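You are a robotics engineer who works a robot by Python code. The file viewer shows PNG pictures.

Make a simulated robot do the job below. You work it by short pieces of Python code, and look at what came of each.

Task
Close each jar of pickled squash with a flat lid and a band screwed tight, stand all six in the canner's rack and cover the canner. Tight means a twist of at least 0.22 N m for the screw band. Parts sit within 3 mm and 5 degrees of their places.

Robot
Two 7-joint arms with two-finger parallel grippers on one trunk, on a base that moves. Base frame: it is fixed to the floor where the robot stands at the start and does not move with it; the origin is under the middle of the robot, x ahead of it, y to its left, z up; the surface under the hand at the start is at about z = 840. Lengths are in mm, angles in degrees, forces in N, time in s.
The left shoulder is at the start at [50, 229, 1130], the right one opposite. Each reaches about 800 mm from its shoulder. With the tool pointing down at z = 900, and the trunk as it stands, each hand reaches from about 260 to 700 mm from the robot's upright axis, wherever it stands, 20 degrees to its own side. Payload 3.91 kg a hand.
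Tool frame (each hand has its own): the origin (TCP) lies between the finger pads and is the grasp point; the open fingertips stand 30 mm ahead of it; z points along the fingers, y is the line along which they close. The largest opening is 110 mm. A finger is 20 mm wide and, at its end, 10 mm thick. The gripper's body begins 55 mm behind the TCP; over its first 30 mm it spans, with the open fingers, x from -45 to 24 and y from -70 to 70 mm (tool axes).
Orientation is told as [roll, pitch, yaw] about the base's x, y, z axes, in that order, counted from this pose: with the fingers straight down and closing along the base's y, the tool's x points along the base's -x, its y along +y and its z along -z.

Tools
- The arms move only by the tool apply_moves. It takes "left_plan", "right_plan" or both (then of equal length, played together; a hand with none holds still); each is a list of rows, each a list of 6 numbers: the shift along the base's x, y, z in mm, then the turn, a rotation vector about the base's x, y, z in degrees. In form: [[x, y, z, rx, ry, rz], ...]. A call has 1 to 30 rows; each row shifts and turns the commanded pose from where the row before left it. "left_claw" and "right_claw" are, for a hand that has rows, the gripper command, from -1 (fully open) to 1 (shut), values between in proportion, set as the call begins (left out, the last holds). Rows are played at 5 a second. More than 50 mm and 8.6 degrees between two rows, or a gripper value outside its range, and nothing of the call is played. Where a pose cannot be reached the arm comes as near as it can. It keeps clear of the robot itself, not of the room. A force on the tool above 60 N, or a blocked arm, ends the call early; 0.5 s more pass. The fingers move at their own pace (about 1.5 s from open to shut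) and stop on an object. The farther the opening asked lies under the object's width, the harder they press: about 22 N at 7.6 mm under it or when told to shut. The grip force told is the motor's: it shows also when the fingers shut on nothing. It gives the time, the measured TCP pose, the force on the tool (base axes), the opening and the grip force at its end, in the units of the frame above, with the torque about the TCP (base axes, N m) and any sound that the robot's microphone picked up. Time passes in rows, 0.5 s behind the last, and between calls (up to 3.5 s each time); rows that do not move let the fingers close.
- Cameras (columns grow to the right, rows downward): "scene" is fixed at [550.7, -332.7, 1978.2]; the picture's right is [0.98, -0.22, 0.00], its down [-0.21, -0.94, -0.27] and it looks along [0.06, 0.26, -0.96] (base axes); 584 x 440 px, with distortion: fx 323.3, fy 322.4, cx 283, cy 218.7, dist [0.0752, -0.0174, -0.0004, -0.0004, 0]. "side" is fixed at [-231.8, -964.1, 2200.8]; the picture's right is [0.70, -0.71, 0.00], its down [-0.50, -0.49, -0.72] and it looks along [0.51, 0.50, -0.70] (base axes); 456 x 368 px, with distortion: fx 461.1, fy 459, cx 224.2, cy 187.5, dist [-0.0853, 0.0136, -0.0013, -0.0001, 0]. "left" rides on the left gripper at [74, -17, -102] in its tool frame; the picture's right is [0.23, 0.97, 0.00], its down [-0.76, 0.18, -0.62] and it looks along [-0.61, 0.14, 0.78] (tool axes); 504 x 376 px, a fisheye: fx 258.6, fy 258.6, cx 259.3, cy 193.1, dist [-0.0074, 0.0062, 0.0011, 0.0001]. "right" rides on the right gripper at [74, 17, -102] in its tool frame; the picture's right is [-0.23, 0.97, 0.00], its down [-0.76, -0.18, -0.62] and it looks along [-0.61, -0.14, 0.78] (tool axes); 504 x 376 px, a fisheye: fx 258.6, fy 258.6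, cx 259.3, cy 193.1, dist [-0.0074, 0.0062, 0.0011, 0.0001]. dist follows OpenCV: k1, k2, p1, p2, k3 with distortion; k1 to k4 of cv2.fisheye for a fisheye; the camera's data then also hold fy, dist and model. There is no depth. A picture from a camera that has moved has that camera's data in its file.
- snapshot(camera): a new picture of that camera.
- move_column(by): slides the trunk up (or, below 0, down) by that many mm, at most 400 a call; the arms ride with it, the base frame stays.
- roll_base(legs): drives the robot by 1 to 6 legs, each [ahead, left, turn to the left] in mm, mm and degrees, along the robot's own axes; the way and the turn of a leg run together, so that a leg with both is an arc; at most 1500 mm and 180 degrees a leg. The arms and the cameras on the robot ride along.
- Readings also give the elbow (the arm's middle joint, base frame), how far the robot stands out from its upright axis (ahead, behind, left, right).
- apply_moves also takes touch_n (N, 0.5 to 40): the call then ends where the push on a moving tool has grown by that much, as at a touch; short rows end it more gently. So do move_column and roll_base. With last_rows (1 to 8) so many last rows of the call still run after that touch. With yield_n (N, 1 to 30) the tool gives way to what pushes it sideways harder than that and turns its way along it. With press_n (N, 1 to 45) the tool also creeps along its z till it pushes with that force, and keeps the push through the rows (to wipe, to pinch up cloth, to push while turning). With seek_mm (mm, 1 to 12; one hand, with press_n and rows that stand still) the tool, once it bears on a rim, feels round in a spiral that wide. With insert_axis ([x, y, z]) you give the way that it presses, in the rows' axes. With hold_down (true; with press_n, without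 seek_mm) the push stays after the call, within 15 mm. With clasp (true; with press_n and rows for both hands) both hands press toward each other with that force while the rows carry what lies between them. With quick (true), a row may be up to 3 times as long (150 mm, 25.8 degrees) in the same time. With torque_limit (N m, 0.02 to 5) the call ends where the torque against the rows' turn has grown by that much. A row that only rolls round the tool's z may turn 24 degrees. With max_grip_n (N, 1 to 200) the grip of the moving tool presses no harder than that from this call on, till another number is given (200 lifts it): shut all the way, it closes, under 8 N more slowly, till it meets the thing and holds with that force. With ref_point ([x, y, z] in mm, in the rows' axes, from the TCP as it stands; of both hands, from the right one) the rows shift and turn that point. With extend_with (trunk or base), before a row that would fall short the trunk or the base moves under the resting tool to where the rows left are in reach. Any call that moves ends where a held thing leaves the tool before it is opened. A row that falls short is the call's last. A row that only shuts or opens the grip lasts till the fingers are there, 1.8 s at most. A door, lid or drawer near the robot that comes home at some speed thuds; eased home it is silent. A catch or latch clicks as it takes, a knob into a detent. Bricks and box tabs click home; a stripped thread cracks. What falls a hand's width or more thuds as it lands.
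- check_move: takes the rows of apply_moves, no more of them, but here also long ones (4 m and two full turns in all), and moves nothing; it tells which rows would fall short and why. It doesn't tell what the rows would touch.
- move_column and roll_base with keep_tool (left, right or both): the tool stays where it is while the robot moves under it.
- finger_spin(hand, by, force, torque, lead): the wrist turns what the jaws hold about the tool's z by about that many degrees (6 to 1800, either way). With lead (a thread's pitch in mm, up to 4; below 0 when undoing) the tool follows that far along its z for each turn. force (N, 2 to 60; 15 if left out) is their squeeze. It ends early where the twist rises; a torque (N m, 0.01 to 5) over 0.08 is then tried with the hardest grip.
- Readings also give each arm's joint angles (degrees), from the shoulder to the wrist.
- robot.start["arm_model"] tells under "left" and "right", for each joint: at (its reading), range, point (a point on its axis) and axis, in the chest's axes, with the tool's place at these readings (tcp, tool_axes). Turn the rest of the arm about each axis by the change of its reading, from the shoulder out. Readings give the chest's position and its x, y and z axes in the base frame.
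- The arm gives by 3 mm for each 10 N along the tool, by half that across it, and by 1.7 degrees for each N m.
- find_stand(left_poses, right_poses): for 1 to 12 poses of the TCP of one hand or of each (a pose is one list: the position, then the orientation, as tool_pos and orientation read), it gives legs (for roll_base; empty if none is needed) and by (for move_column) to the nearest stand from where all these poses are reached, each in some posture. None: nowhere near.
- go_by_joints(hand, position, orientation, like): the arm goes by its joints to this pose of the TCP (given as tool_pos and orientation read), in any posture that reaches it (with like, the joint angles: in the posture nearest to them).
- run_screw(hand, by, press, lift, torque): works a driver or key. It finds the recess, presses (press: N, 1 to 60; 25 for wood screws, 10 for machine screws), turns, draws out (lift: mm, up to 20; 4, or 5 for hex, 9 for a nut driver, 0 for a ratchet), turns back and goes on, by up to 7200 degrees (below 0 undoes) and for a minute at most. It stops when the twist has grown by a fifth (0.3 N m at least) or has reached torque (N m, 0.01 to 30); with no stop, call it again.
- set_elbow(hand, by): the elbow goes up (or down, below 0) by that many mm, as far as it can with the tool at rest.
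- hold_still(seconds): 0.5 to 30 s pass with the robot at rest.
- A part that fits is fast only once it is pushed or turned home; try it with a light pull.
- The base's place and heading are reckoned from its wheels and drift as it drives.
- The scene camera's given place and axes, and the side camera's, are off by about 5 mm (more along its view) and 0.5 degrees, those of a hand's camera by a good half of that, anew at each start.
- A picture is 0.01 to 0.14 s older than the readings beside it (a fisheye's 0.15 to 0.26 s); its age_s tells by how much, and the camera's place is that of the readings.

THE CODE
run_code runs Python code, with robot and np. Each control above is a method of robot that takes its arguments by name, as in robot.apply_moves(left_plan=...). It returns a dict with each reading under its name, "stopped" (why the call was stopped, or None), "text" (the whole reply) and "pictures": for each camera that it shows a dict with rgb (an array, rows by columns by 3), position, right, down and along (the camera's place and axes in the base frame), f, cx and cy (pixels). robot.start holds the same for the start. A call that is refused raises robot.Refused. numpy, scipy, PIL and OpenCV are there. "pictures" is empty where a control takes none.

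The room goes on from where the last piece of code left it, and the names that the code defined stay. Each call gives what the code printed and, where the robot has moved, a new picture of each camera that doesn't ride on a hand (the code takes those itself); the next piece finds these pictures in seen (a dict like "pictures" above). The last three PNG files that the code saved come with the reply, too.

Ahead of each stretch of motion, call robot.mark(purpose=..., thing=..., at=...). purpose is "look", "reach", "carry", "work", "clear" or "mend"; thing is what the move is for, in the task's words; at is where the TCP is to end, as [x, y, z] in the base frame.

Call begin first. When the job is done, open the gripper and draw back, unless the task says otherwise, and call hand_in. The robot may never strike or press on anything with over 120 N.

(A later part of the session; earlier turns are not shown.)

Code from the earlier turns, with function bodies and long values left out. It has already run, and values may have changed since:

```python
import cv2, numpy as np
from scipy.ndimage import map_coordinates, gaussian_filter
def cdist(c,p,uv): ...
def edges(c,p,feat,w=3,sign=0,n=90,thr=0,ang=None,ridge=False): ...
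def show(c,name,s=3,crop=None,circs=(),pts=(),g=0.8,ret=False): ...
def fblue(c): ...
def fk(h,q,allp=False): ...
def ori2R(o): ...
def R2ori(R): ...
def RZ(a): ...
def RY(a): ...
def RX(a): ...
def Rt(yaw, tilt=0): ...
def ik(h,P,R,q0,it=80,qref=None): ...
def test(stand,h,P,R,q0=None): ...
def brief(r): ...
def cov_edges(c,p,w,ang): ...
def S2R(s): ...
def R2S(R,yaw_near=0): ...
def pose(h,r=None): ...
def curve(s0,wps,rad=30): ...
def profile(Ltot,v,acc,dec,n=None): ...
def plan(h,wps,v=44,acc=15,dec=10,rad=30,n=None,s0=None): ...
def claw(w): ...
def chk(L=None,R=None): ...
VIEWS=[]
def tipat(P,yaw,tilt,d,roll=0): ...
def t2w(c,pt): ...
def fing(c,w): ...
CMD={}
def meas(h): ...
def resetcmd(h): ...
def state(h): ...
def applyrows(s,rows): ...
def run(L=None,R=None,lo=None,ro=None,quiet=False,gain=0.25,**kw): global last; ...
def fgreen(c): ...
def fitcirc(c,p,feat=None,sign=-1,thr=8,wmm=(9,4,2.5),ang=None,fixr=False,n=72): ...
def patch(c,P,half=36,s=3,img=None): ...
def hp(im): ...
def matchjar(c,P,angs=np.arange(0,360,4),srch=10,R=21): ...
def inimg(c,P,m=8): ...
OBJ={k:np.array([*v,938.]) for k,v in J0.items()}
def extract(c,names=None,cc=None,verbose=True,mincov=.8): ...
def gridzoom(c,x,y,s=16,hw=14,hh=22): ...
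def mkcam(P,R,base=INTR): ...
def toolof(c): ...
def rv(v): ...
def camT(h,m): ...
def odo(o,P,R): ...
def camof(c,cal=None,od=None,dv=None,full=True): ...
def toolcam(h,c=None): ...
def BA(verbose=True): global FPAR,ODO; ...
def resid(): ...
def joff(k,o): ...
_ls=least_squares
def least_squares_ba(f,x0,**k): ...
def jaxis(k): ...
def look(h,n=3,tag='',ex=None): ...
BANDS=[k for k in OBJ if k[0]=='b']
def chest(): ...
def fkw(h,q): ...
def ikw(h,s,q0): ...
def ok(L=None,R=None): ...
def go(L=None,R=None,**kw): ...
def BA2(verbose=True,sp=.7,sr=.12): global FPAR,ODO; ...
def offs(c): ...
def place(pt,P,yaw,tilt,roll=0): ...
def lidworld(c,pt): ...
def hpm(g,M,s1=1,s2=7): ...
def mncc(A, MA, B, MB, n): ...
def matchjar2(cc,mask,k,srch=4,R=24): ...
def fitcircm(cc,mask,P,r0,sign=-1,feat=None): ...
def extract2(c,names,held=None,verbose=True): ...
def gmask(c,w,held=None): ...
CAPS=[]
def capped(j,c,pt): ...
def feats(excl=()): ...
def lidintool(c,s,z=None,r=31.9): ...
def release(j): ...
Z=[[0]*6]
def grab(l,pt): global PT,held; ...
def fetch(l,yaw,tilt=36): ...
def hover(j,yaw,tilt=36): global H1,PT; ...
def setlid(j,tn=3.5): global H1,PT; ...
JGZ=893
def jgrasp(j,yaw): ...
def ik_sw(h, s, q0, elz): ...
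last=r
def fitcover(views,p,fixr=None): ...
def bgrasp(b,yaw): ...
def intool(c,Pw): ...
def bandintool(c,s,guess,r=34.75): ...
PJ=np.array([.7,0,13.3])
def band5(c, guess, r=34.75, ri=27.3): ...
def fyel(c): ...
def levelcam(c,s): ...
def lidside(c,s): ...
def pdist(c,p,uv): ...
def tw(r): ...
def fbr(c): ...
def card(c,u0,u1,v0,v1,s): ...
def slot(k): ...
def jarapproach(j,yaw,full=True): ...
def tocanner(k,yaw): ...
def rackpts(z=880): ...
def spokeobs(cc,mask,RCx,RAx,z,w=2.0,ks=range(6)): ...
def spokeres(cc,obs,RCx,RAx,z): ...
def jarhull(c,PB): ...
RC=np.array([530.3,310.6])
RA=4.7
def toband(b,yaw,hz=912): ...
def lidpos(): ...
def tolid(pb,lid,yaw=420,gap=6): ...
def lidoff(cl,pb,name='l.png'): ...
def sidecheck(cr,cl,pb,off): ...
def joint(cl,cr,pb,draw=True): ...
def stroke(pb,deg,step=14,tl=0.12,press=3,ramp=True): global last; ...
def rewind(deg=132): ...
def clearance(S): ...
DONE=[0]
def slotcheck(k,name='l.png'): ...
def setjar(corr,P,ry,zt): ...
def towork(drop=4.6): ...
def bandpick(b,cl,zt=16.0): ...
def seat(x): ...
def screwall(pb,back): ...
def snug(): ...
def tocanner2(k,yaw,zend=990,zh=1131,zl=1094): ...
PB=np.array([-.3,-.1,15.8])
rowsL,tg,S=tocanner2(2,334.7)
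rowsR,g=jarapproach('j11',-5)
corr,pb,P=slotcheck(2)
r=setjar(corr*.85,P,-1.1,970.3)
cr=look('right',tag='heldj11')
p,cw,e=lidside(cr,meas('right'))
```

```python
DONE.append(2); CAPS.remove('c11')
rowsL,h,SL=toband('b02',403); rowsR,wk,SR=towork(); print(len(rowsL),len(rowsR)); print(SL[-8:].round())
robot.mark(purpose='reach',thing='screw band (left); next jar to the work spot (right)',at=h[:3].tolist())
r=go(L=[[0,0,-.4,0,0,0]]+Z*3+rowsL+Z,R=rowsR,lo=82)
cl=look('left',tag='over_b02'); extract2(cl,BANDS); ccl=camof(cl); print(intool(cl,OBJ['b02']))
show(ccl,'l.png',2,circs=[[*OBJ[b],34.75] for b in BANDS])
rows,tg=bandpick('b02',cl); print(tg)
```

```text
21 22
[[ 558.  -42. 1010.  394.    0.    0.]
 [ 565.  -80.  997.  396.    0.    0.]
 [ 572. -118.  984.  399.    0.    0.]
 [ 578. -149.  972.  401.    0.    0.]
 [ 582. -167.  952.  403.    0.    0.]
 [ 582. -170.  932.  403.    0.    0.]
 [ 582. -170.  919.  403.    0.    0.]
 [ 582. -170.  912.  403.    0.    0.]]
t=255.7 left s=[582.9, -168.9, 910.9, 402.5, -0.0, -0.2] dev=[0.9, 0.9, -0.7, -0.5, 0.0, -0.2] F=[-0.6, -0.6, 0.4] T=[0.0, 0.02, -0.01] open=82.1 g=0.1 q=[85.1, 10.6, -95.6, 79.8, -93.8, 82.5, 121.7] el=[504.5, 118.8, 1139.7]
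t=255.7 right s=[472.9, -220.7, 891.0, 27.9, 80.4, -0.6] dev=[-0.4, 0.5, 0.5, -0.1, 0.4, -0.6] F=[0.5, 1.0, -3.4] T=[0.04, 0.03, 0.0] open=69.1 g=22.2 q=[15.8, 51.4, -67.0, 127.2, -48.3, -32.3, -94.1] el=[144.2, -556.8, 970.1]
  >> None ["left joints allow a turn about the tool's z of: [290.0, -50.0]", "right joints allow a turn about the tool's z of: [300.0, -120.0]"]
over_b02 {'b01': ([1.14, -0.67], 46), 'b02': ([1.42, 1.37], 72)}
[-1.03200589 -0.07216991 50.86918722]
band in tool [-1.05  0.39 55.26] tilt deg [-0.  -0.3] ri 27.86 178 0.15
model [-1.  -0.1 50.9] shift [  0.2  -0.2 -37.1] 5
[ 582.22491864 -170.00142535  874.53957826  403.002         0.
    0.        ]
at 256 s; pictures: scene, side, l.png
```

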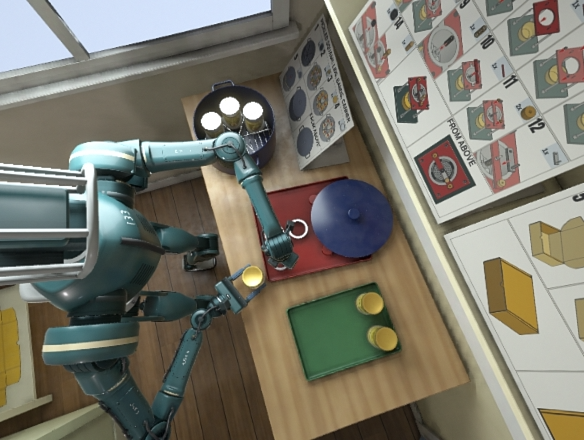

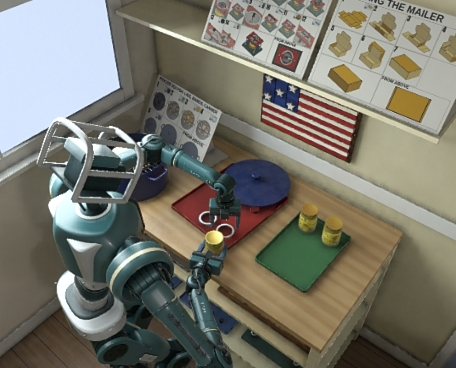

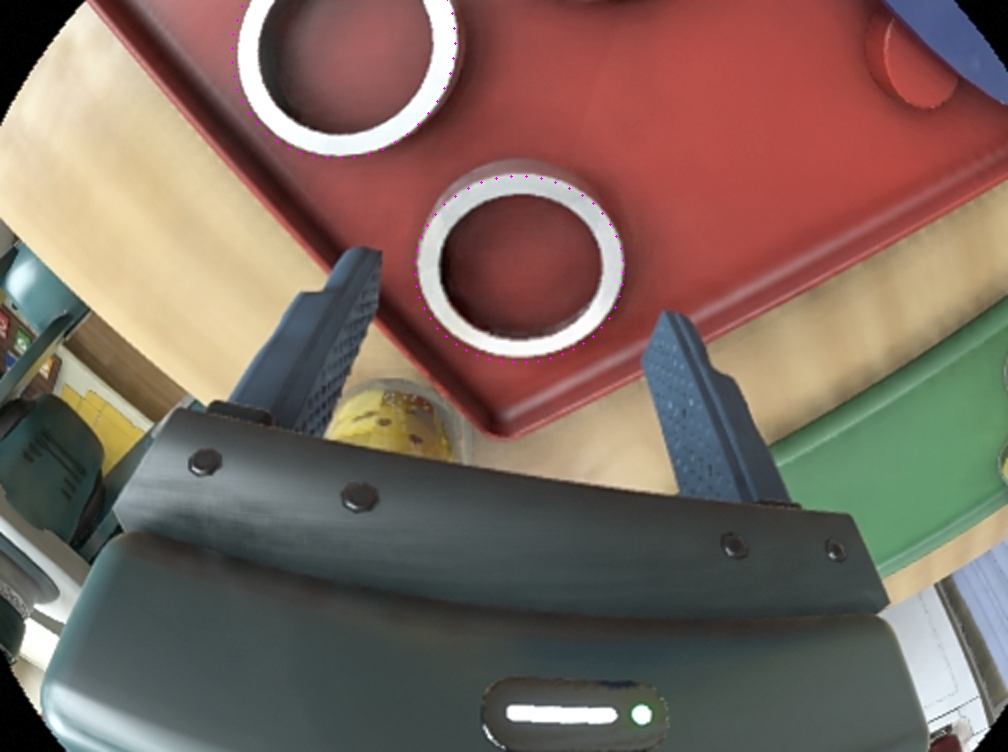

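```python
tg[2]+=1.1; rows,S=plan('left',[tg],v=14,acc=6,dec=4)
robot.mark(purpose='reach',thing='screw band',at=tg[:3].tolist())
r=go(L=rows,R=[[0,0,-1,0,0,0]])
r=go(L=Z,lo=0,max_grip_n=10)
cl=look('left',tag='grip_b02'); pb,p,cw,e=band5(cl,[0,0,16])
assert 68<r['left_opening']<72 and abs(pb[2]-16)<3
def tolid(pb,lid,yaw=420,gap=7,rise=75,v=40):
    s=state('left'); tg=place(pb,[lid[0],lid[1],941.4+gap+16.3],yaw,0)
    up=s+[0,0,rise,0,0,0]; up[4:]=0; up[3]+=(yaw-s[3])*.08
    t2=tg+[0,0,26,0,0,0]; t2[3]-=(yaw-s[3])*.04
    rows,S=plan('left',[up,t2,tg],v=v,acc=6,dec=6,rad=[45 if rise<100 else 35,25])
    Q=S[:,:3]; c=np.hypot(np.maximum(0,np.linalg.norm(Q[:,:2]-lid,axis=1)-85),np.maximum(0,Q[:,2]-pb[2]-16.3-941.4)); print('clear',c.round(0))
    return rows,tg,S,c
rows,tg,S,c=tolid(pb,np.array([484,-214.]),rise=125,v=30); assert c.min()>6
robot.mark(purpose='carry',thing='screw band onto the jar',at=tg[:3].tolist())
r=go(L=rows+Z); BANDS.remove('b02')
cl=look('left',tag='band_over_j11'); pb,p,cw,e=band5(cl,pb); off=lidoff(cl,pb)
cr=look('right',tag='band_over_side'); x=joint(cl,cr,pb)
```

```text
t=257.0 left s=[582.6, -168.7, 876.0, 402.5, -0.0, -0.2] dev=[0.4, 1.3, 0.4, -0.5, 0.0, -0.2] F=[0.3, 0.1, 0.1] T=[-0.02, 0.03, 0.0] open=82.1 g=0.1 q=[81.7, 10.0, -97.6, 78.0, -96.4, 79.2, 121.2] el=[506.4, 117.7, 1118.3]
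t=257.0 right s=[472.7, -220.8, 890.9, 28.0, 80.5, -0.7] dev=[-0.6, 0.4, 1.4, 0.0, 0.5, -0.7] F=[2.6, -1.7, 2.6] T=[0.02, 0.04, -0.01] open=69.1 g=21.8 q=[15.6, 51.3, -66.9, 127.1, -48.6, -32.3, -94.0] el=[145.9, -557.7, 970.1]
  >> None ["left joints allow a turn about the tool's z of: [290.0, -50.0]", "right joints allow a turn about the tool's z of: [300.0, -120.0]"]
t=258.3 left s=[582.2, -169.0, 875.8, 402.5, -0.0, -0.2] dev=[-0.0, 1.0, 0.2, -0.5, 0.0, -0.2] F=[0.5, 0.7, 0.6] T=[0.02, 0.03, 0.02] open=69.8 g=8.4 q=[81.7, 10.0, -97.6, 78.0, -96.4, 79.3, 121.2] el=[506.4, 117.7, 1118.3]
  >> None ["left joints allow a turn about the tool's z of: [290.0, -50.0]"]
band in tool [-0.62  0.03 14.41] tilt deg [ 0.3 -0.3] ri 27.93 157 0.13
clear [23. 23. 23. 23. 23. 25. 30. 31. 32. 25. 13.  7.]
t=261.3 left s=[485.0, -212.3, 978.3, 419.7, 0.4, -0.4] dev=[0.7, 1.1, -0.8, -0.3, 0.4, -0.4] F=[0.2, 0.5, -0.1] T=[-0.03, -0.01, -0.03] open=69.8 g=8.9 q=[91.5, 4.6, -91.6, 93.0, -89.0, 88.7, 157.6] el=[507.7, 86.0, 1175.5]
  >> None ["left joints allow a turn about the tool's z of: [330.0, -20.0]"]
band in tool [-0.58 -0.03 14.41] tilt deg [ 0.4 -0.3] ri 27.93 154 0.16
lid-band [-0.25 -0.89] 40 40 lid [ 484.6 -213.6] gap 6.2
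lid-band [ -0.3   -1.22 -22.87] gap 6.6 shift [-0.5 -0.6 -0.4] 40 29 30 0.11
at 261 s; pictures: scene, side, l.png, r.png
```

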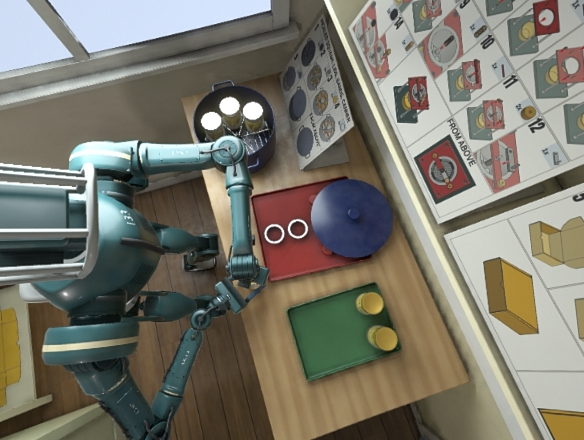

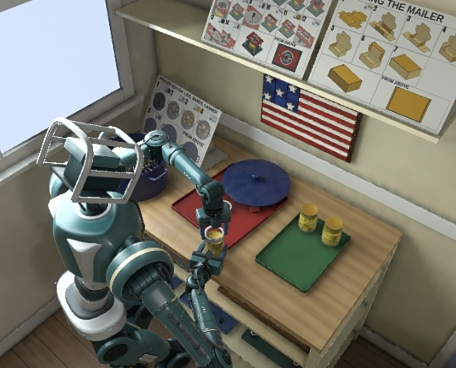

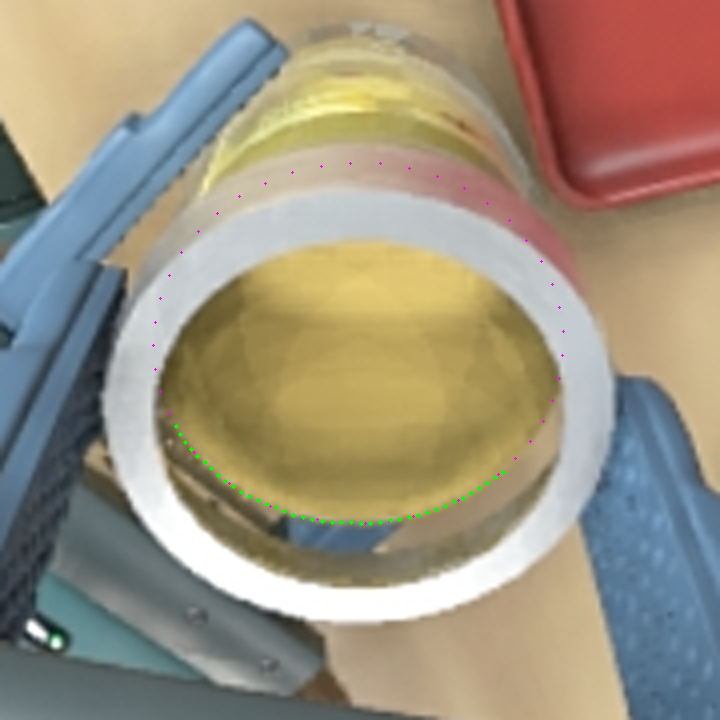

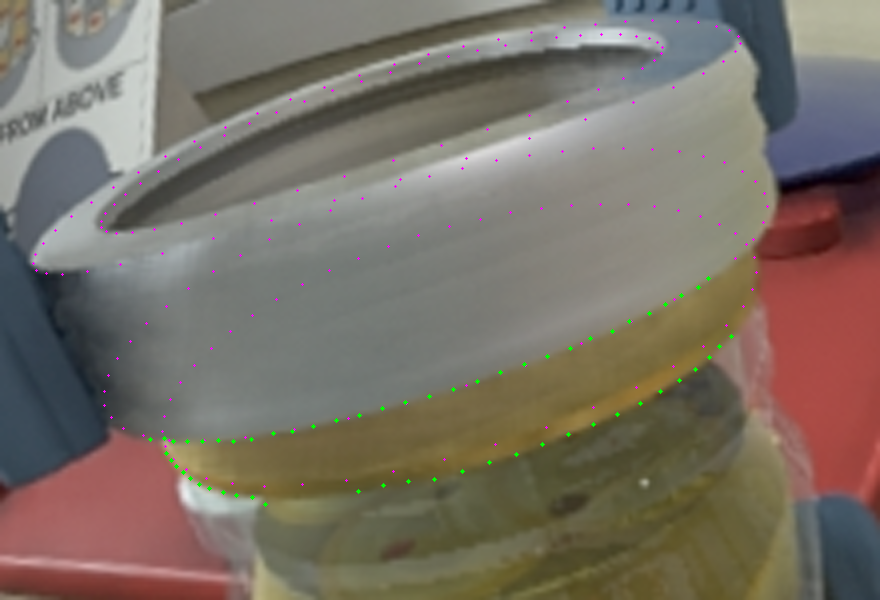

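```python
e_=seat(x)
cl=look('left',tag='band_on'); pb,p,cw,e=band5(cl,pb); top=meas('left')[2]-pb[2]; print('band top',top)
assert abs(e_)<1.8 and abs(top-948.5)<1.8 and np.abs(np.degrees(p[3:])).max()<1.5
def rewind(deg=132,dz=0):
    s=state('left'); n=int(np.ceil(deg/22)); robot.mark(purpose='work',thing='screw band',at=s[:3].tolist())
    r=run(L=Z*3+[[0,0,0,0,0,deg/n]]*n,lo=78,quiet=True,gain=0)
    r=run(L=Z,lo=0,max_grip_n=200,gain=0)
pb=screwall(pb,132)
```

```text
t=263.1 left s=[483.5, -212.7, 962.9, 419.6, 0.5, -0.4] dev=[-0.5, 1.9, 3.6, -0.4, 0.5, -0.4] F=[0.0, 0.3, -0.1] T=[0.02, 0.05, -0.03] open=69.8 g=8.8 q=[90.1, 4.4, -92.9, 93.0, -90.5, 87.4, 157.8] el=[503.0, 84.2, 1168.1]
  >> stopped in row 6 (left hand): the force on the tool changed by as much as was asked; the commanded pose now lies on the row's line, as far along as the tool got ["left joints allow a turn about the tool's z of: [330.0, -10.0]", "stopped in row 6 (left hand): the force on the tool changed by as much as was asked; the commanded pose now lies on the row's line, as far along as the tool got"]
went down 15.4 expected 15.8 right F [1.3, -1.0, -1.9]
band in tool [-0.49 -0.04 14.54] tilt deg [ 0.7 -0.3] ri 27.91 151 0.16
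band top 948.3556968095254
t=268.4 turned 318.0 s=[482.8, -212.4, 958.7, 101.6, 0.1, -0.2] F=[0.6, 0.3, 0.8] T=[0.02, -0.07, 0.05] open=69.6 g=21.4 j7=-160.3 | right F=[0.1, -0.2, -4.6] T=[-0.04, 0.05, -0.07] | None
band in tool [-0.44  0.02 14.35] tilt deg [ 0.  -0.4] ri 28.02 135 0.12
  >> None ["left joints allow a turn about the tool's z of: [140.0, -200.0]"]
t=271.8 left s=[483.1, -212.7, 958.5, 233.7, 0.2, -0.4] dev=[0.3, -0.3, -0.2, 0.1, 0.1, -0.2] F=[-0.3, -1.0, 0.8] T=[0.0, -0.05, -0.01] open=71.2 g=21.7 q=[89.1, 4.5, -92.5, 92.3, -90.6, 87.4, -28.8] el=[503.9, 84.3, 1163.0]
  >> None ["left joints allow a turn about the tool's z of: [140.0, -200.0]"]
band in tool [ 0.1  -0.1  13.11] tilt deg [-0.9 -0.2] ri 27.61 125 0.22
t=274.8 turned 44.9 s=[483.2, -213.5, 958.5, 188.8, 0.1, -0.3] F=[0.9, 0.4, 1.7] T=[0.03, 0.09, -0.23] open=71.2 g=21.9 j7=-73.4 | right F=[-1.3, -1.2, -5.4] T=[0.03, -0.04, 0.17] | stopped in row 13 (left hand): the torque grew by the amount asked; the commanded pose is now the measured one
total 362.9
  >> None ["left joints allow a turn about the tool's z of: [90.0, -250.0]"]
step 3.2 left T [-0.06, 0.01, 0.3] right T [0.07, 0.13, -0.29] yaw 186.6 F [-2.1, 0.2, -0.7]
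band in tool [-0.68  0.08 14.81] tilt deg [ 0.5 -0.5] ri 28.07 156 0.12
band top 943.4941661577001
at 276 s; pictures: scene, side, l.png, r.png
```

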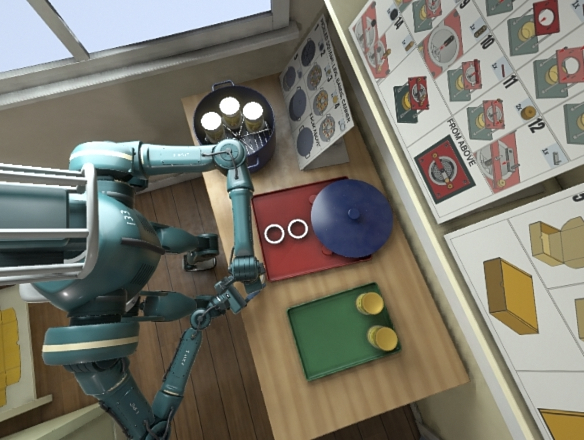

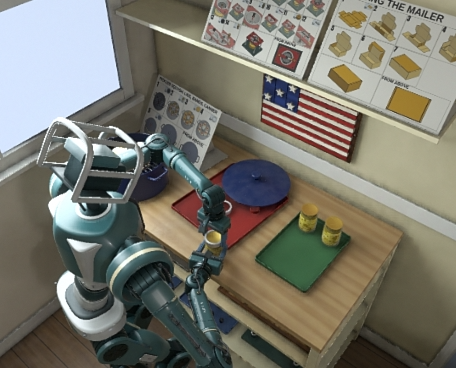

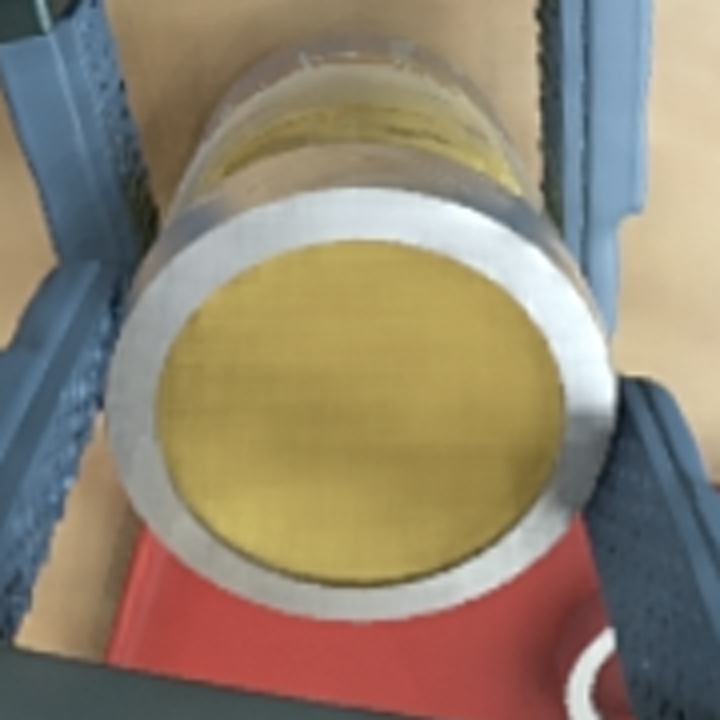

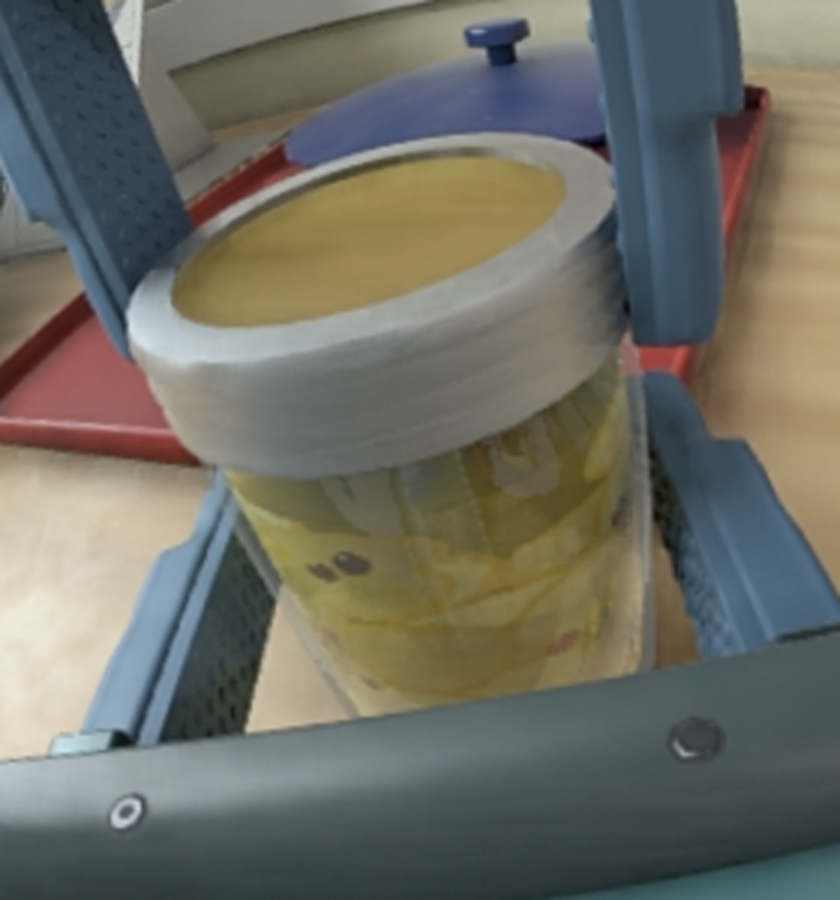

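```python
r=run(L=[[0,0,0,0,0,-.9]]+Z*2,quiet=True,gain=0); print(r['left_torque'],r['right_torque'])
assert r['left_torque'][2]-r['right_torque'][2]>.6
def handover(k,yaw,j,jyaw):
    robot.mark(purpose='clear',thing='closed jar, now held by the left hand',at=meas('right')[:3].tolist())
    r=run(R=Z,ro=86,quiet=True); print('right open',r['right_opening'],'left F',r['left_contact_force'],r['left_opening'])
    assert r['right_opening']>83 and r['left_opening']>68
    resetcmd('left'); resetcmd('right'); CMD['left'][4:]=0; CMD['right'][4:]=[80,0]
    rowsL,tg,S=tocanner2(k,yaw,zend=989); print(len(rowsL)); assert clearance(S)>9
    rowsR,g=jarapproach(j,jyaw) if j else (None,None)
    return rowsL,tg,S,rowsR
PB=pb.copy()
rowsL,tg,S,rowsR=handover(3,214.7,'j20',-5); print(len(rowsR),S[:8,2].round()); print(S[-12:].round())
ok(rowsL+Z,Z*6+rowsR)
```

```text
>> None ["left joints allow a turn about the tool's z of: [90.0, -250.0]"]
[-0.06, 0.0, 0.33] [0.05, 0.12, -0.33]
  >> None ["right joints allow a turn about the tool's z of: [300.0, -120.0]"]
right open 86.1 left F [-0.7, 0.3, -0.3] 71.1
24
clear of rim 11.0 of jars 15.2
20 [ 965.  979. 1000. 1028. 1059. 1076. 1087. 1098.]
[[ 506.  107. 1134.  204.    0.    0.]
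 [ 510.  147. 1134.  206.    0.    0.]
 [ 513.  187. 1133.  207.    0.    0.]
 [ 516.  226. 1130.  209.    0.    0.]
 [ 489.  247. 1113.  212.    0.    0.]
 [ 463.  259. 1093.  214.    0.    0.]
 [ 458.  261. 1064.  215.    0.    0.]
 [ 458.  261. 1039.  215.    0.    0.]
 [ 458.  261. 1019.  215.    0.    0.]
 [ 458.  261. 1004.  215.    0.    0.]
 [ 458.  261.  994.  215.    0.    0.]
 [ 458.  261.  989.  215.    0.    0.]]
at 277 s; pictures: scene, side
```

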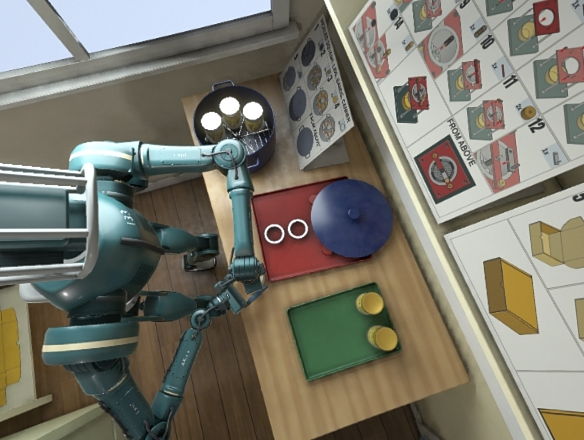

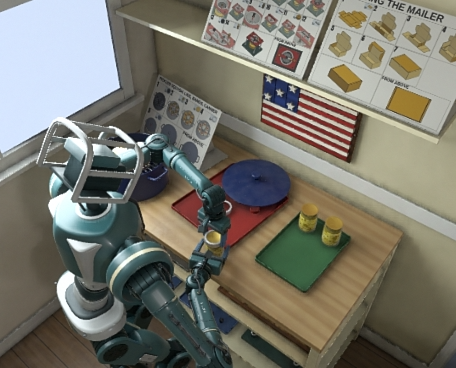

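```python
robot.mark(purpose='carry',thing='closed jar into the canner rack (left); reach next jar (right)',at=tg[:3].tolist())
r=go(L=rowsL+Z,R=Z*8+rowsR+Z)
assert not r['stopped']
corr,pb,P=slotcheck(3)
cr=look('right',tag='atj20'); p,cw,e=lidside(cr,meas('right')); show(cw,'r.png',2,circs=[[*p[:2],p[2],31.75]],pts=e); print(intool(cr,[*jaxis('j20'),JGZ]))
```

```text
t=283.2 left s=[458.9, 262.1, 990.3, 214.2, 0.2, -0.2] dev=[0.5, 1.4, 1.3, -0.5, 0.2, -0.2] F=[-0.4, 0.3, -3.7] T=[-0.01, 0.02, 0.0] open=71.1 g=22.2 q=[89.4, 99.2, -86.9, 130.5, -88.2, 92.1, -104.9] el=[221.7, 444.3, 1168.7]
t=283.2 right s=[815.9, -371.9, 895.5, -5.9, 80.4, -1.1] dev=[0.6, 1.5, 0.4, -0.9, 0.4, -1.1] F=[0.1, -0.9, 0.3] T=[-0.01, 0.0, -0.01] open=86.1 g=0.1 q=[49.8, 16.2, -55.2, 53.0, -37.5, -24.9, -91.2] el=[346.1, -427.9, 982.1]
  >> None ["left joints allow a turn about the tool's z of: [60.0, -270.0]", "right joints allow a turn about the tool's z of: [260.0, -140.0]"]
band in tool [ 0.04  0.06 13.85] tilt deg [ 0.3 -0.8] ri 27.63 133 0.19
spokes [] [] rack shift [0. 0.] jar [458.8 261.9 905.7] corr [ 0.1 -0.7]
lid in right hand [11.55 -0.87 51.06] 71 82
[-0.27382744  0.74004227 11.92585928]
at 283 s; pictures: scene, side, l.png, r.png
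```

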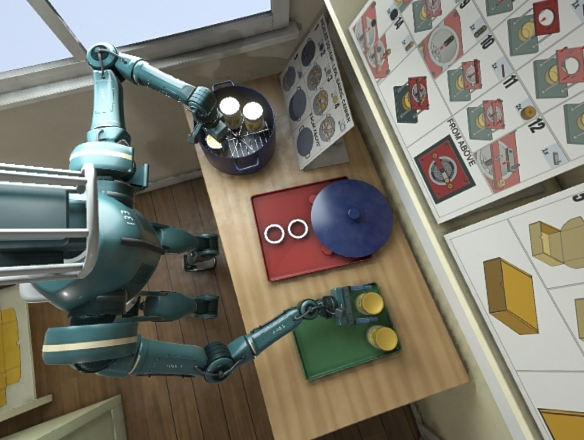

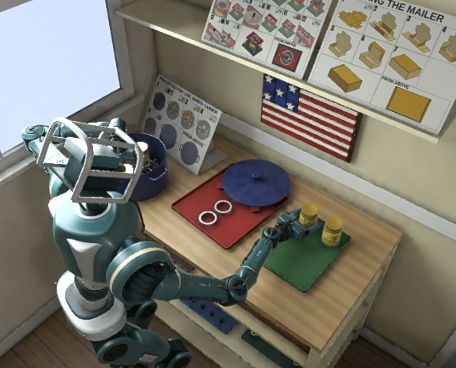

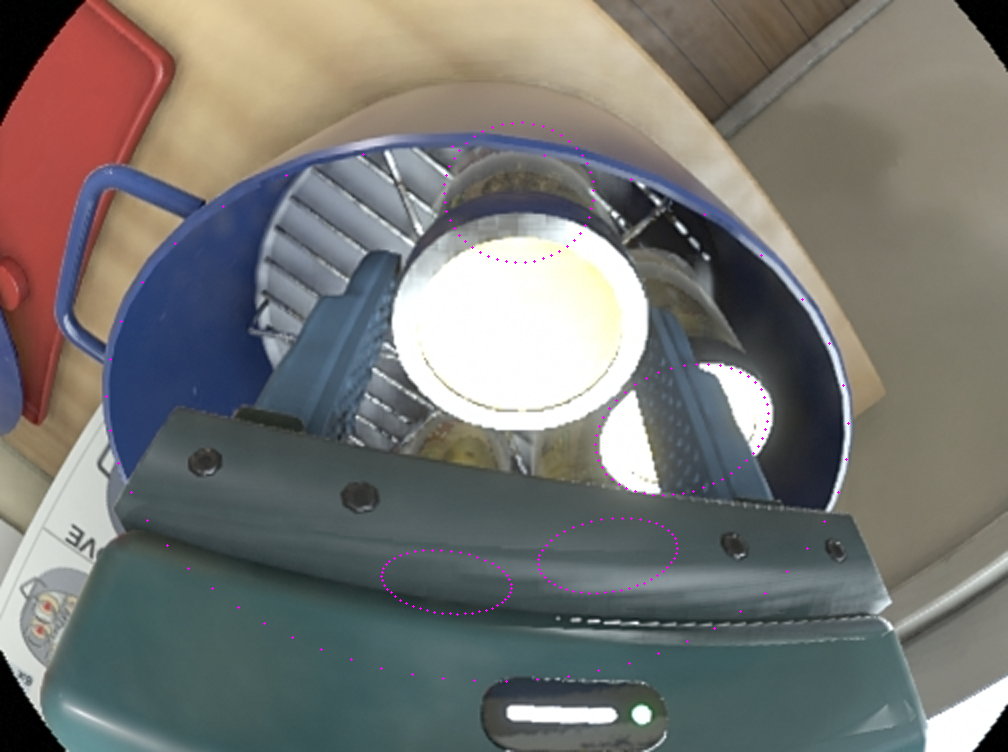

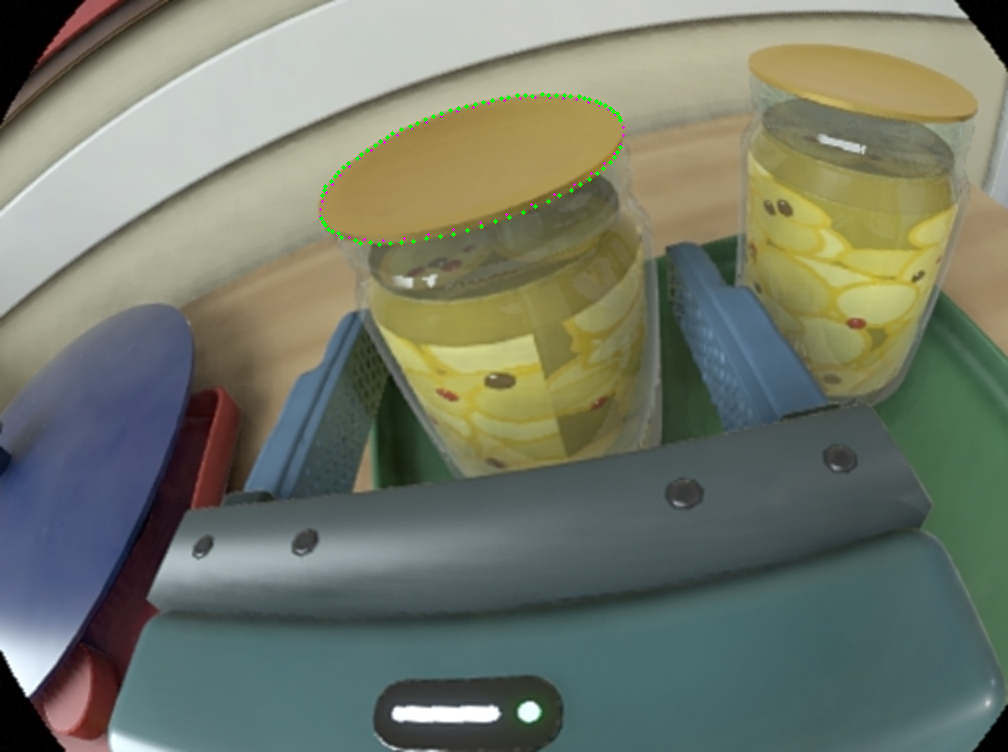

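```python
def rimfit(cl,held=True,name='l.png'):
    cc=camof(cl); mask=gmask(cl,cl['open'],jarhull(cl,PB) if held else None)
    im=cl['rgb'].astype(float); fe=gaussian_filter((im[...,2]-im[...,0])/(im.sum(2)+60)*300,.5); q=np.r_[RC,990.7,138.5]
    for w in (4,2.5):
        e=edges(cc,q,fe,w,-1,n=180,thr=3); ii=np.round(e).astype(int); k=(ii[:,0]>=0)&(ii[:,0]<mask.shape[1])&(ii[:,1]>=0)&(ii[:,1]<mask.shape[0]); e=e[k]; ii=ii[k]; e=e[mask[ii[:,1],ii[:,0]]>0]
        r=_ls(lambda x:np.r_[cdist(cc,[*x,138.5],e),(x[2]-990.7)*.5],q[:3],loss='cauchy',f_scale=.3); q[:3]=r.x
    print('rim shift',(q[:3]-[*RC,990.7]).round(1),(np.abs(r.fun)<.5).sum(),len(e)); show(cc,name,2,circs=[q],pts=e); return q[:2]-RC
cl=VIEWS[-2]; print(cl['tag']); d=rimfit(cl)
for c in VIEWS:
    if c['tag'] in('slot0low','slot1low','slot2low','slot0hover'): print(c['tag'],end=' '); rimfit(c,name='x.png')
rimfit(cl)
```

```text
slot3low
rim shift [ 0.9 -0.5 -2.2] 38 46
slot0hover rim shift [-0.4  0.9 -1.8] 47 71
slot0low rim shift [-3.2  0.1  0. ] 31 40
slot1low rim shift [ 0.3 -0.9  0.3] 35 42
slot2low rim shift [0. 0. 0.] 1 0
slot2low rim shift [-0.1 -0.6 -0.9] 33 39
rim shift [ 0.9 -0.5 -2.2] 38 46
at 283 s; pictures: x.png, l.png
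```

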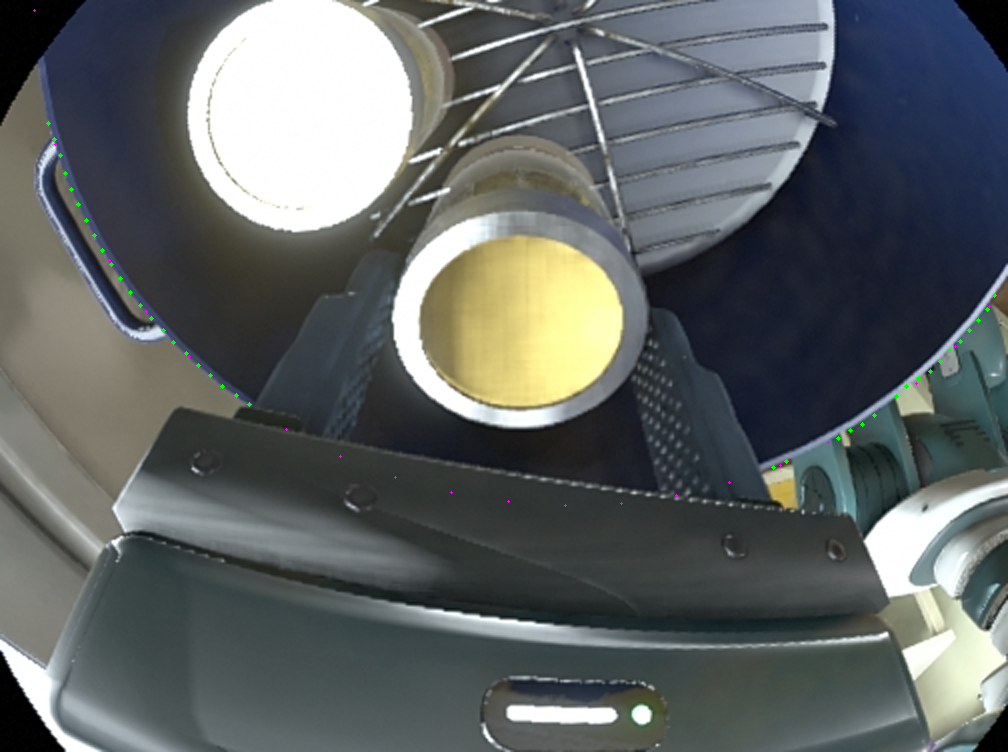

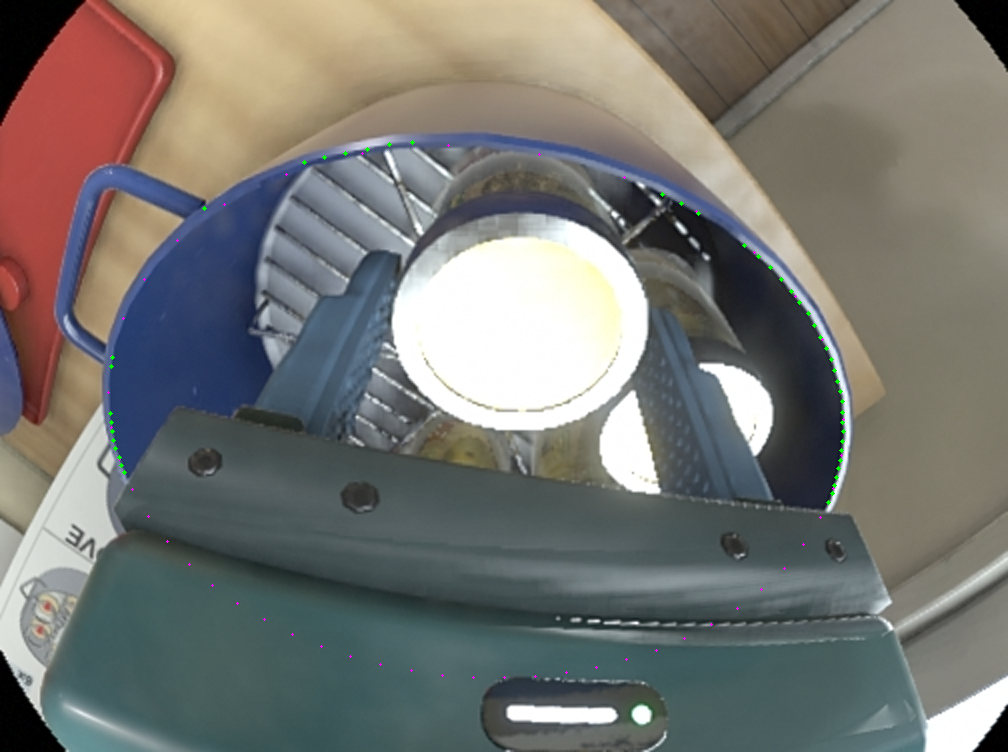

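```python
r=setjar(np.array([.4,-.9]),P,-0.9,970.0)
cr=look('right',tag='heldj20'); p,cw,e=lidside(cr,meas('right'))
rowsL,h,SL=toband('b11',315); rowsR,wk,SR=towork(4.9); print(len(rowsL),len(rowsR)); print(SL.round()); print(SR[:8].round())
```

```text
t=284.4 left s=[458.8, 261.4, 970.0, 214.2, 0.2, -0.2] dev=[-0.0, 1.6, 0.5, -0.5, 0.2, -0.2] F=[0.2, 0.5, -3.7] T=[0.03, 0.04, -0.01] open=71.1 g=21.8 q=[87.0, 98.9, -89.1, 130.8, -90.9, 88.4, -104.3] el=[220.9, 443.5, 1169.6]
t=284.4 right s=[815.9, -372.2, 894.1, -6.1, 80.5, -1.3] dev=[0.6, 2.1, -1.0, -1.1, 0.5, -1.3] F=[0.1, 0.5, 1.3] T=[0.04, 0.04, 0.0] open=68.3 g=22.0 q=[49.8, 16.0, -55.1, 52.8, -37.5, -25.4, -91.2] el=[346.5, -425.2, 977.9]
  >> None ["left joints allow a turn about the tool's z of: [60.0, -270.0]", "right joints allow a turn about the tool's z of: [260.0, -140.0]"]
lid in right hand [10.55  0.45 50.51] 75 82
22 22
[[ 459.  260.  979.  215.    0.    0.]
 [ 459.  260.  999.  215.    0.    0.]
 [ 459.  260. 1029.  215.    0.    0.]
 [ 463.  253. 1065.  218.    0.    0.]
 [ 472.  237. 1067.  225.    0.    0.]
 [ 481.  220. 1066.  233.    0.    0.]
 [ 489.  204. 1065.  240.    0.    0.]
 [ 498.  188. 1064.  247.    0.    0.]
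 [ 507.  171. 1063.  255.    0.    0.]
 [ 516.  155. 1063.  262.    0.    0.]
 [ 525.  138. 1062.  270.    0.    0.]
 [ 537.  119. 1058.  277.    0.    0.]
 [ 552.   93. 1050.  285.    0.    0.]
 [ 573.   62. 1037.  292.    0.    0.]
 [ 595.   30. 1021.  297.    0.    0.]
 [ 616.   -2. 1005.  303.    0.    0.]
 [ 638.  -33.  989.  308.    0.    0.]
 [ 655.  -59.  974.  312.    0.    0.]
 [ 666.  -74.  953.  315.    0.    0.]
 [ 667.  -76.  933.  315.    0.    0.]
 [ 667.  -76.  919.  315.    0.    0.]
 [ 667.  -76.  912.  315.    0.    0.]]
[[ 815. -374.  900.   -5.   80.    0.]
 [ 815. -374.  910.   -5.   80.    0.]
 [ 807. -370.  920.   -4.   80.    0.]
 [ 788. -362.  921.   -2.   80.    0.]
 [ 767. -353.  921.   -0.   80.    0.]
 [ 745. -343.  921.    2.   80.    0.]
 [ 723. -333.  921.    4.   80.    0.]
 [ 701. -323.  921.    6.   80.    0.]]
at 284 s; pictures: scene, side
```

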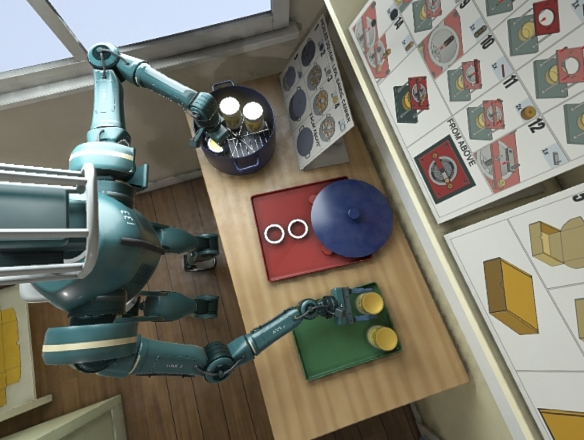

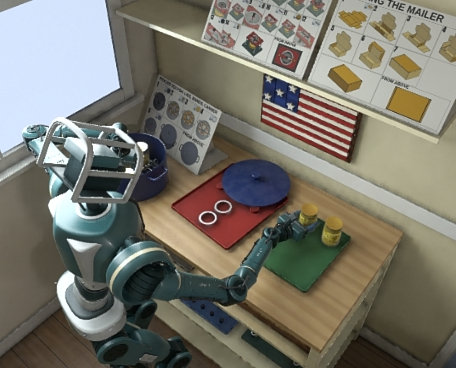

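```python
def lastmm():
    if last['left_contact_force'][2]>-2.6: return
    s=state('left'); r=go(L=[[0,0,-1,0,0,0]]*3,touch_n=2.5); CMD['left'][3:]=s[3:]; CMD['left'][:2]=s[:2]
    assert r['stopped'] or r['left_contact_force'][2]>-2
lastmm()
DONE.append(3); CAPS.remove('c20')
def towork(drop=4.9,roll=0,tilt=80):
    s=state('right'); wk=place(PJ,[485,-215,JGZ],28,tilt,roll); wk[2]=s[2]-drop
    up=s+[0,0,26,0,0,0]; w2=wk.copy(); w2[2]=up[2]
    rows,S=plan('right',[up,w2,wk],v=24,acc=5,dec=4,rad=[18,20]); return rows,wk,S
rowsL,h,SL=toband('b11',317); rowsR,wk,SR=towork(4.2,-.6); print(len(rowsL),len(rowsR))
robot.mark(purpose='reach',thing='screw band (left); next jar to the work spot (right)',at=h[:3].tolist())
r=go(L=Z*4+rowsL+Z,R=rowsR,lo=82)
cl=look('left',tag='over_b11'); extract2(cl,BANDS); ccl=camof(cl); print(intool(cl,OBJ['b11']))
show(ccl,'l.png',2,circs=[[*OBJ[b],34.75] for b in BANDS]+[[860.3,-78.4,869,144]])
rows,tg=bandpick('b11',cl); print(tg)
```

```text
t=285.2 left s=[458.9, 261.4, 970.0, 214.2, 0.2, -0.2] dev=[0.1, 1.6, 3.5, -0.5, 0.2, -0.2] F=[0.1, -0.4, -2.8] T=[0.02, 0.01, -0.02] open=71.1 g=21.6 q=[86.9, 98.9, -89.0, 130.7, -90.9, 88.4, -104.3] el=[219.9, 442.0, 1172.6]
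  >> stopped in row 2 (left hand): the force on the tool changed by as much as was asked; the commanded pose now lies on the row's line, as far along as the tool got ["left joints allow a turn about the tool's z of: [60.0, -270.0]", "stopped in row 2 (left hand): the force on the tool changed by as much as was asked; the commanded pose now lies on the row's line, as far along as the tool got"]
22 22
t=290.7 left s=[668.0, -75.4, 914.4, 316.7, -0.2, -0.4] dev=[0.9, 0.6, 2.4, -0.3, -0.2, -0.4] F=[-0.4, 0.0, -0.3] T=[0.0, -0.02, 0.01] open=81.9 g=0.0 q=[81.9, 20.7, -89.3, 71.3, -96.2, 85.5, 17.1] el=[502.5, 174.1, 1130.1]
t=290.7 right s=[474.0, -220.0, 891.1, 26.5, 80.5, -1.5] dev=[0.7, 1.1, 0.2, -1.5, 0.5, -0.9] F=[0.6, 0.1, -1.6] T=[0.09, 0.06, -0.02] open=68.3 g=22.2 q=[14.0, 49.8, -65.9, 126.9, -48.7, -34.5, -95.4] el=[141.3, -549.2, 964.9]
  >> None ["left joints allow a turn about the tool's z of: [190.0, -150.0]", "right joints allow a turn about the tool's z of: [280.0, -120.0]"]
over_b11 {'b11': ([1.07, -0.0], 72)}
[-0.16648004  0.5037796  53.12144732]
band in tool [ 3.20e-01 -1.00e-02  5.42e+01] tilt deg [ 0.2 -0.7] ri 27.67 176 0.18
model [-0.2  0.5 53.1] shift [  0.3  -0.4 -37.7] 5
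[667.3869938  -76.44621455 874.341021   316.996        0.
   0.        ]
at 291 s; pictures: scene, side, l.png
```

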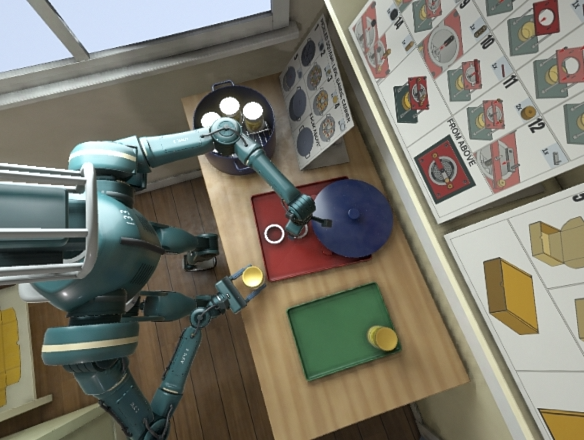

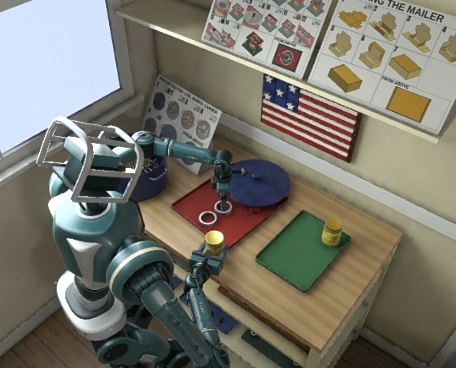

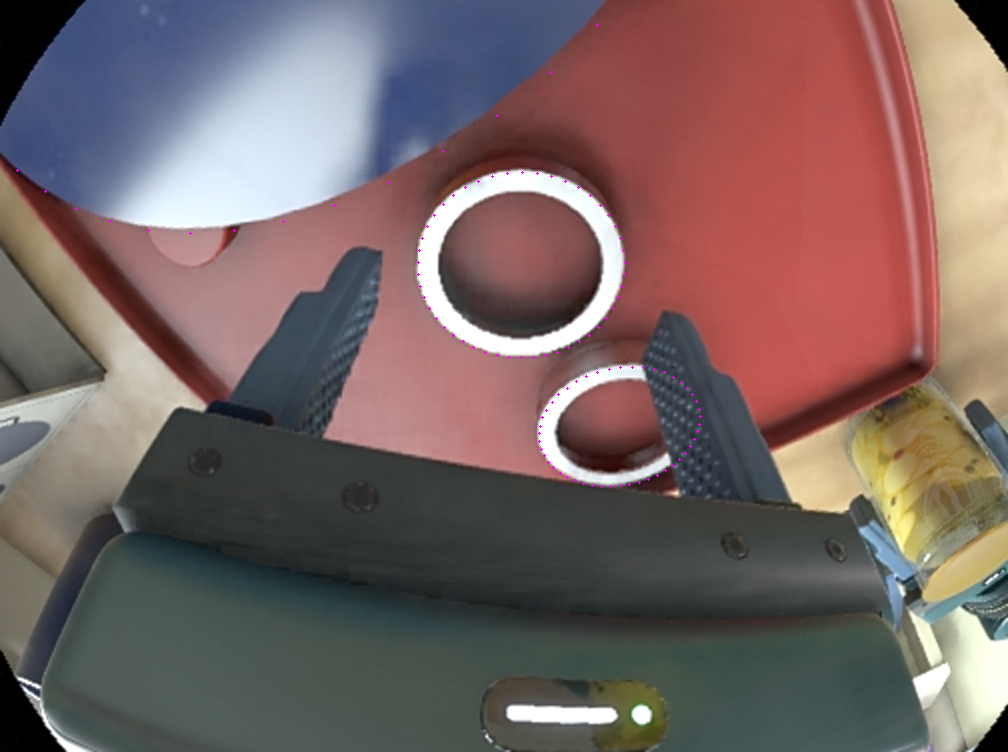

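```python
tg[2]+=1.4; rows,S=plan('left',[tg],v=14,acc=6,dec=4)
robot.mark(purpose='reach',thing='screw band',at=tg[:3].tolist())
r=go(L=rows)
r=go(L=Z,lo=0,max_grip_n=10)
cl=look('left',tag='grip_b11'); pb,p,cw,e=band5(cl,[0,0,16])
assert 68<r['left_opening']<72 and abs(pb[2]-16)<3
print(lidpos())
rows,tg,S,c=tolid(pb,np.array([483.5,-214.]),rise=85); assert c.min()>6
robot.mark(purpose='carry',thing='screw band onto the jar',at=tg[:3].tolist())
r=go(L=rows+Z); BANDS.remove('b11')
cl=look('left',tag='band_over_j20'); pb,p,cw,e=band5(cl,pb); off=lidoff(cl,pb)
cr=look('right',tag='band_over_side'); x=joint(cl,cr,pb)
```

```text
t=292.0 left s=[668.1, -75.3, 875.7, 316.7, -0.2, -0.4] dev=[0.7, 1.1, -0.0, -0.3, -0.2, -0.4] F=[0.4, -0.5, 0.9] T=[0.0, -0.02, -0.04] open=81.9 g=0.2 q=[78.6, 19.8, -90.7, 68.9, -98.2, 82.0, 16.0] el=[500.7, 169.2, 1109.8]
  >> None ["left joints allow a turn about the tool's z of: [180.0, -160.0]"]
t=293.2 left s=[669.7, -75.0, 874.8, 316.7, -0.2, -0.4] dev=[2.3, 1.4, -0.9, -0.3, -0.2, -0.4] F=[0.1, 0.5, -0.3] T=[0.0, -0.01, 0.01] open=69.7 g=8.0 q=[78.6, 19.7, -90.6, 68.8, -98.1, 82.0, 15.9] el=[503.3, 170.5, 1107.8]
  >> None ["left joints allow a turn about the tool's z of: [180.0, -160.0]"]
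band in tool [-0.3   0.02 16.2 ] tilt deg [ 0.2 -0.4] ri 27.79 155 0.19
lid in right hand [11.11  0.31 50.72] 71 83
[ 483.81786135 -214.78512517  941.72071256]
clear [145. 145. 145. 144. 136. 121. 103.  85.  67.  50.  33.  19.  17.  20.
  24.  27.  30.  31.  24.  13.   7.]
t=297.8 left s=[484.3, -213.8, 981.4, 419.6, 0.1, -0.0] dev=[0.7, -0.1, 0.5, -0.4, 0.1, -0.0] F=[0.0, 0.4, -0.2] T=[-0.01, 0.0, -0.01] open=69.3 g=10.4 q=[86.7, 4.4, -86.5, 92.7, -93.2, 93.5, 157.4] el=[503.3, 84.5, 1152.6]
  >> None ["left joints allow a turn about the tool's z of: [330.0, -20.0]"]
band in tool [-4.800e-01 -1.000e-02  1.897e+01] tilt deg [ 0.2 -0.2] ri 27.97 153 0.13
lid-band [ 0.66 -0.33] 38 40 lid [ 484.7 -214.5] gap 4.7
lid-band [  1.12   1.09 -19.14] gap 2.8 shift [-0.3 -0.9 -1.7] 40 31 8 0.09
at 298 s; pictures: scene, side, l.png, r.png
```

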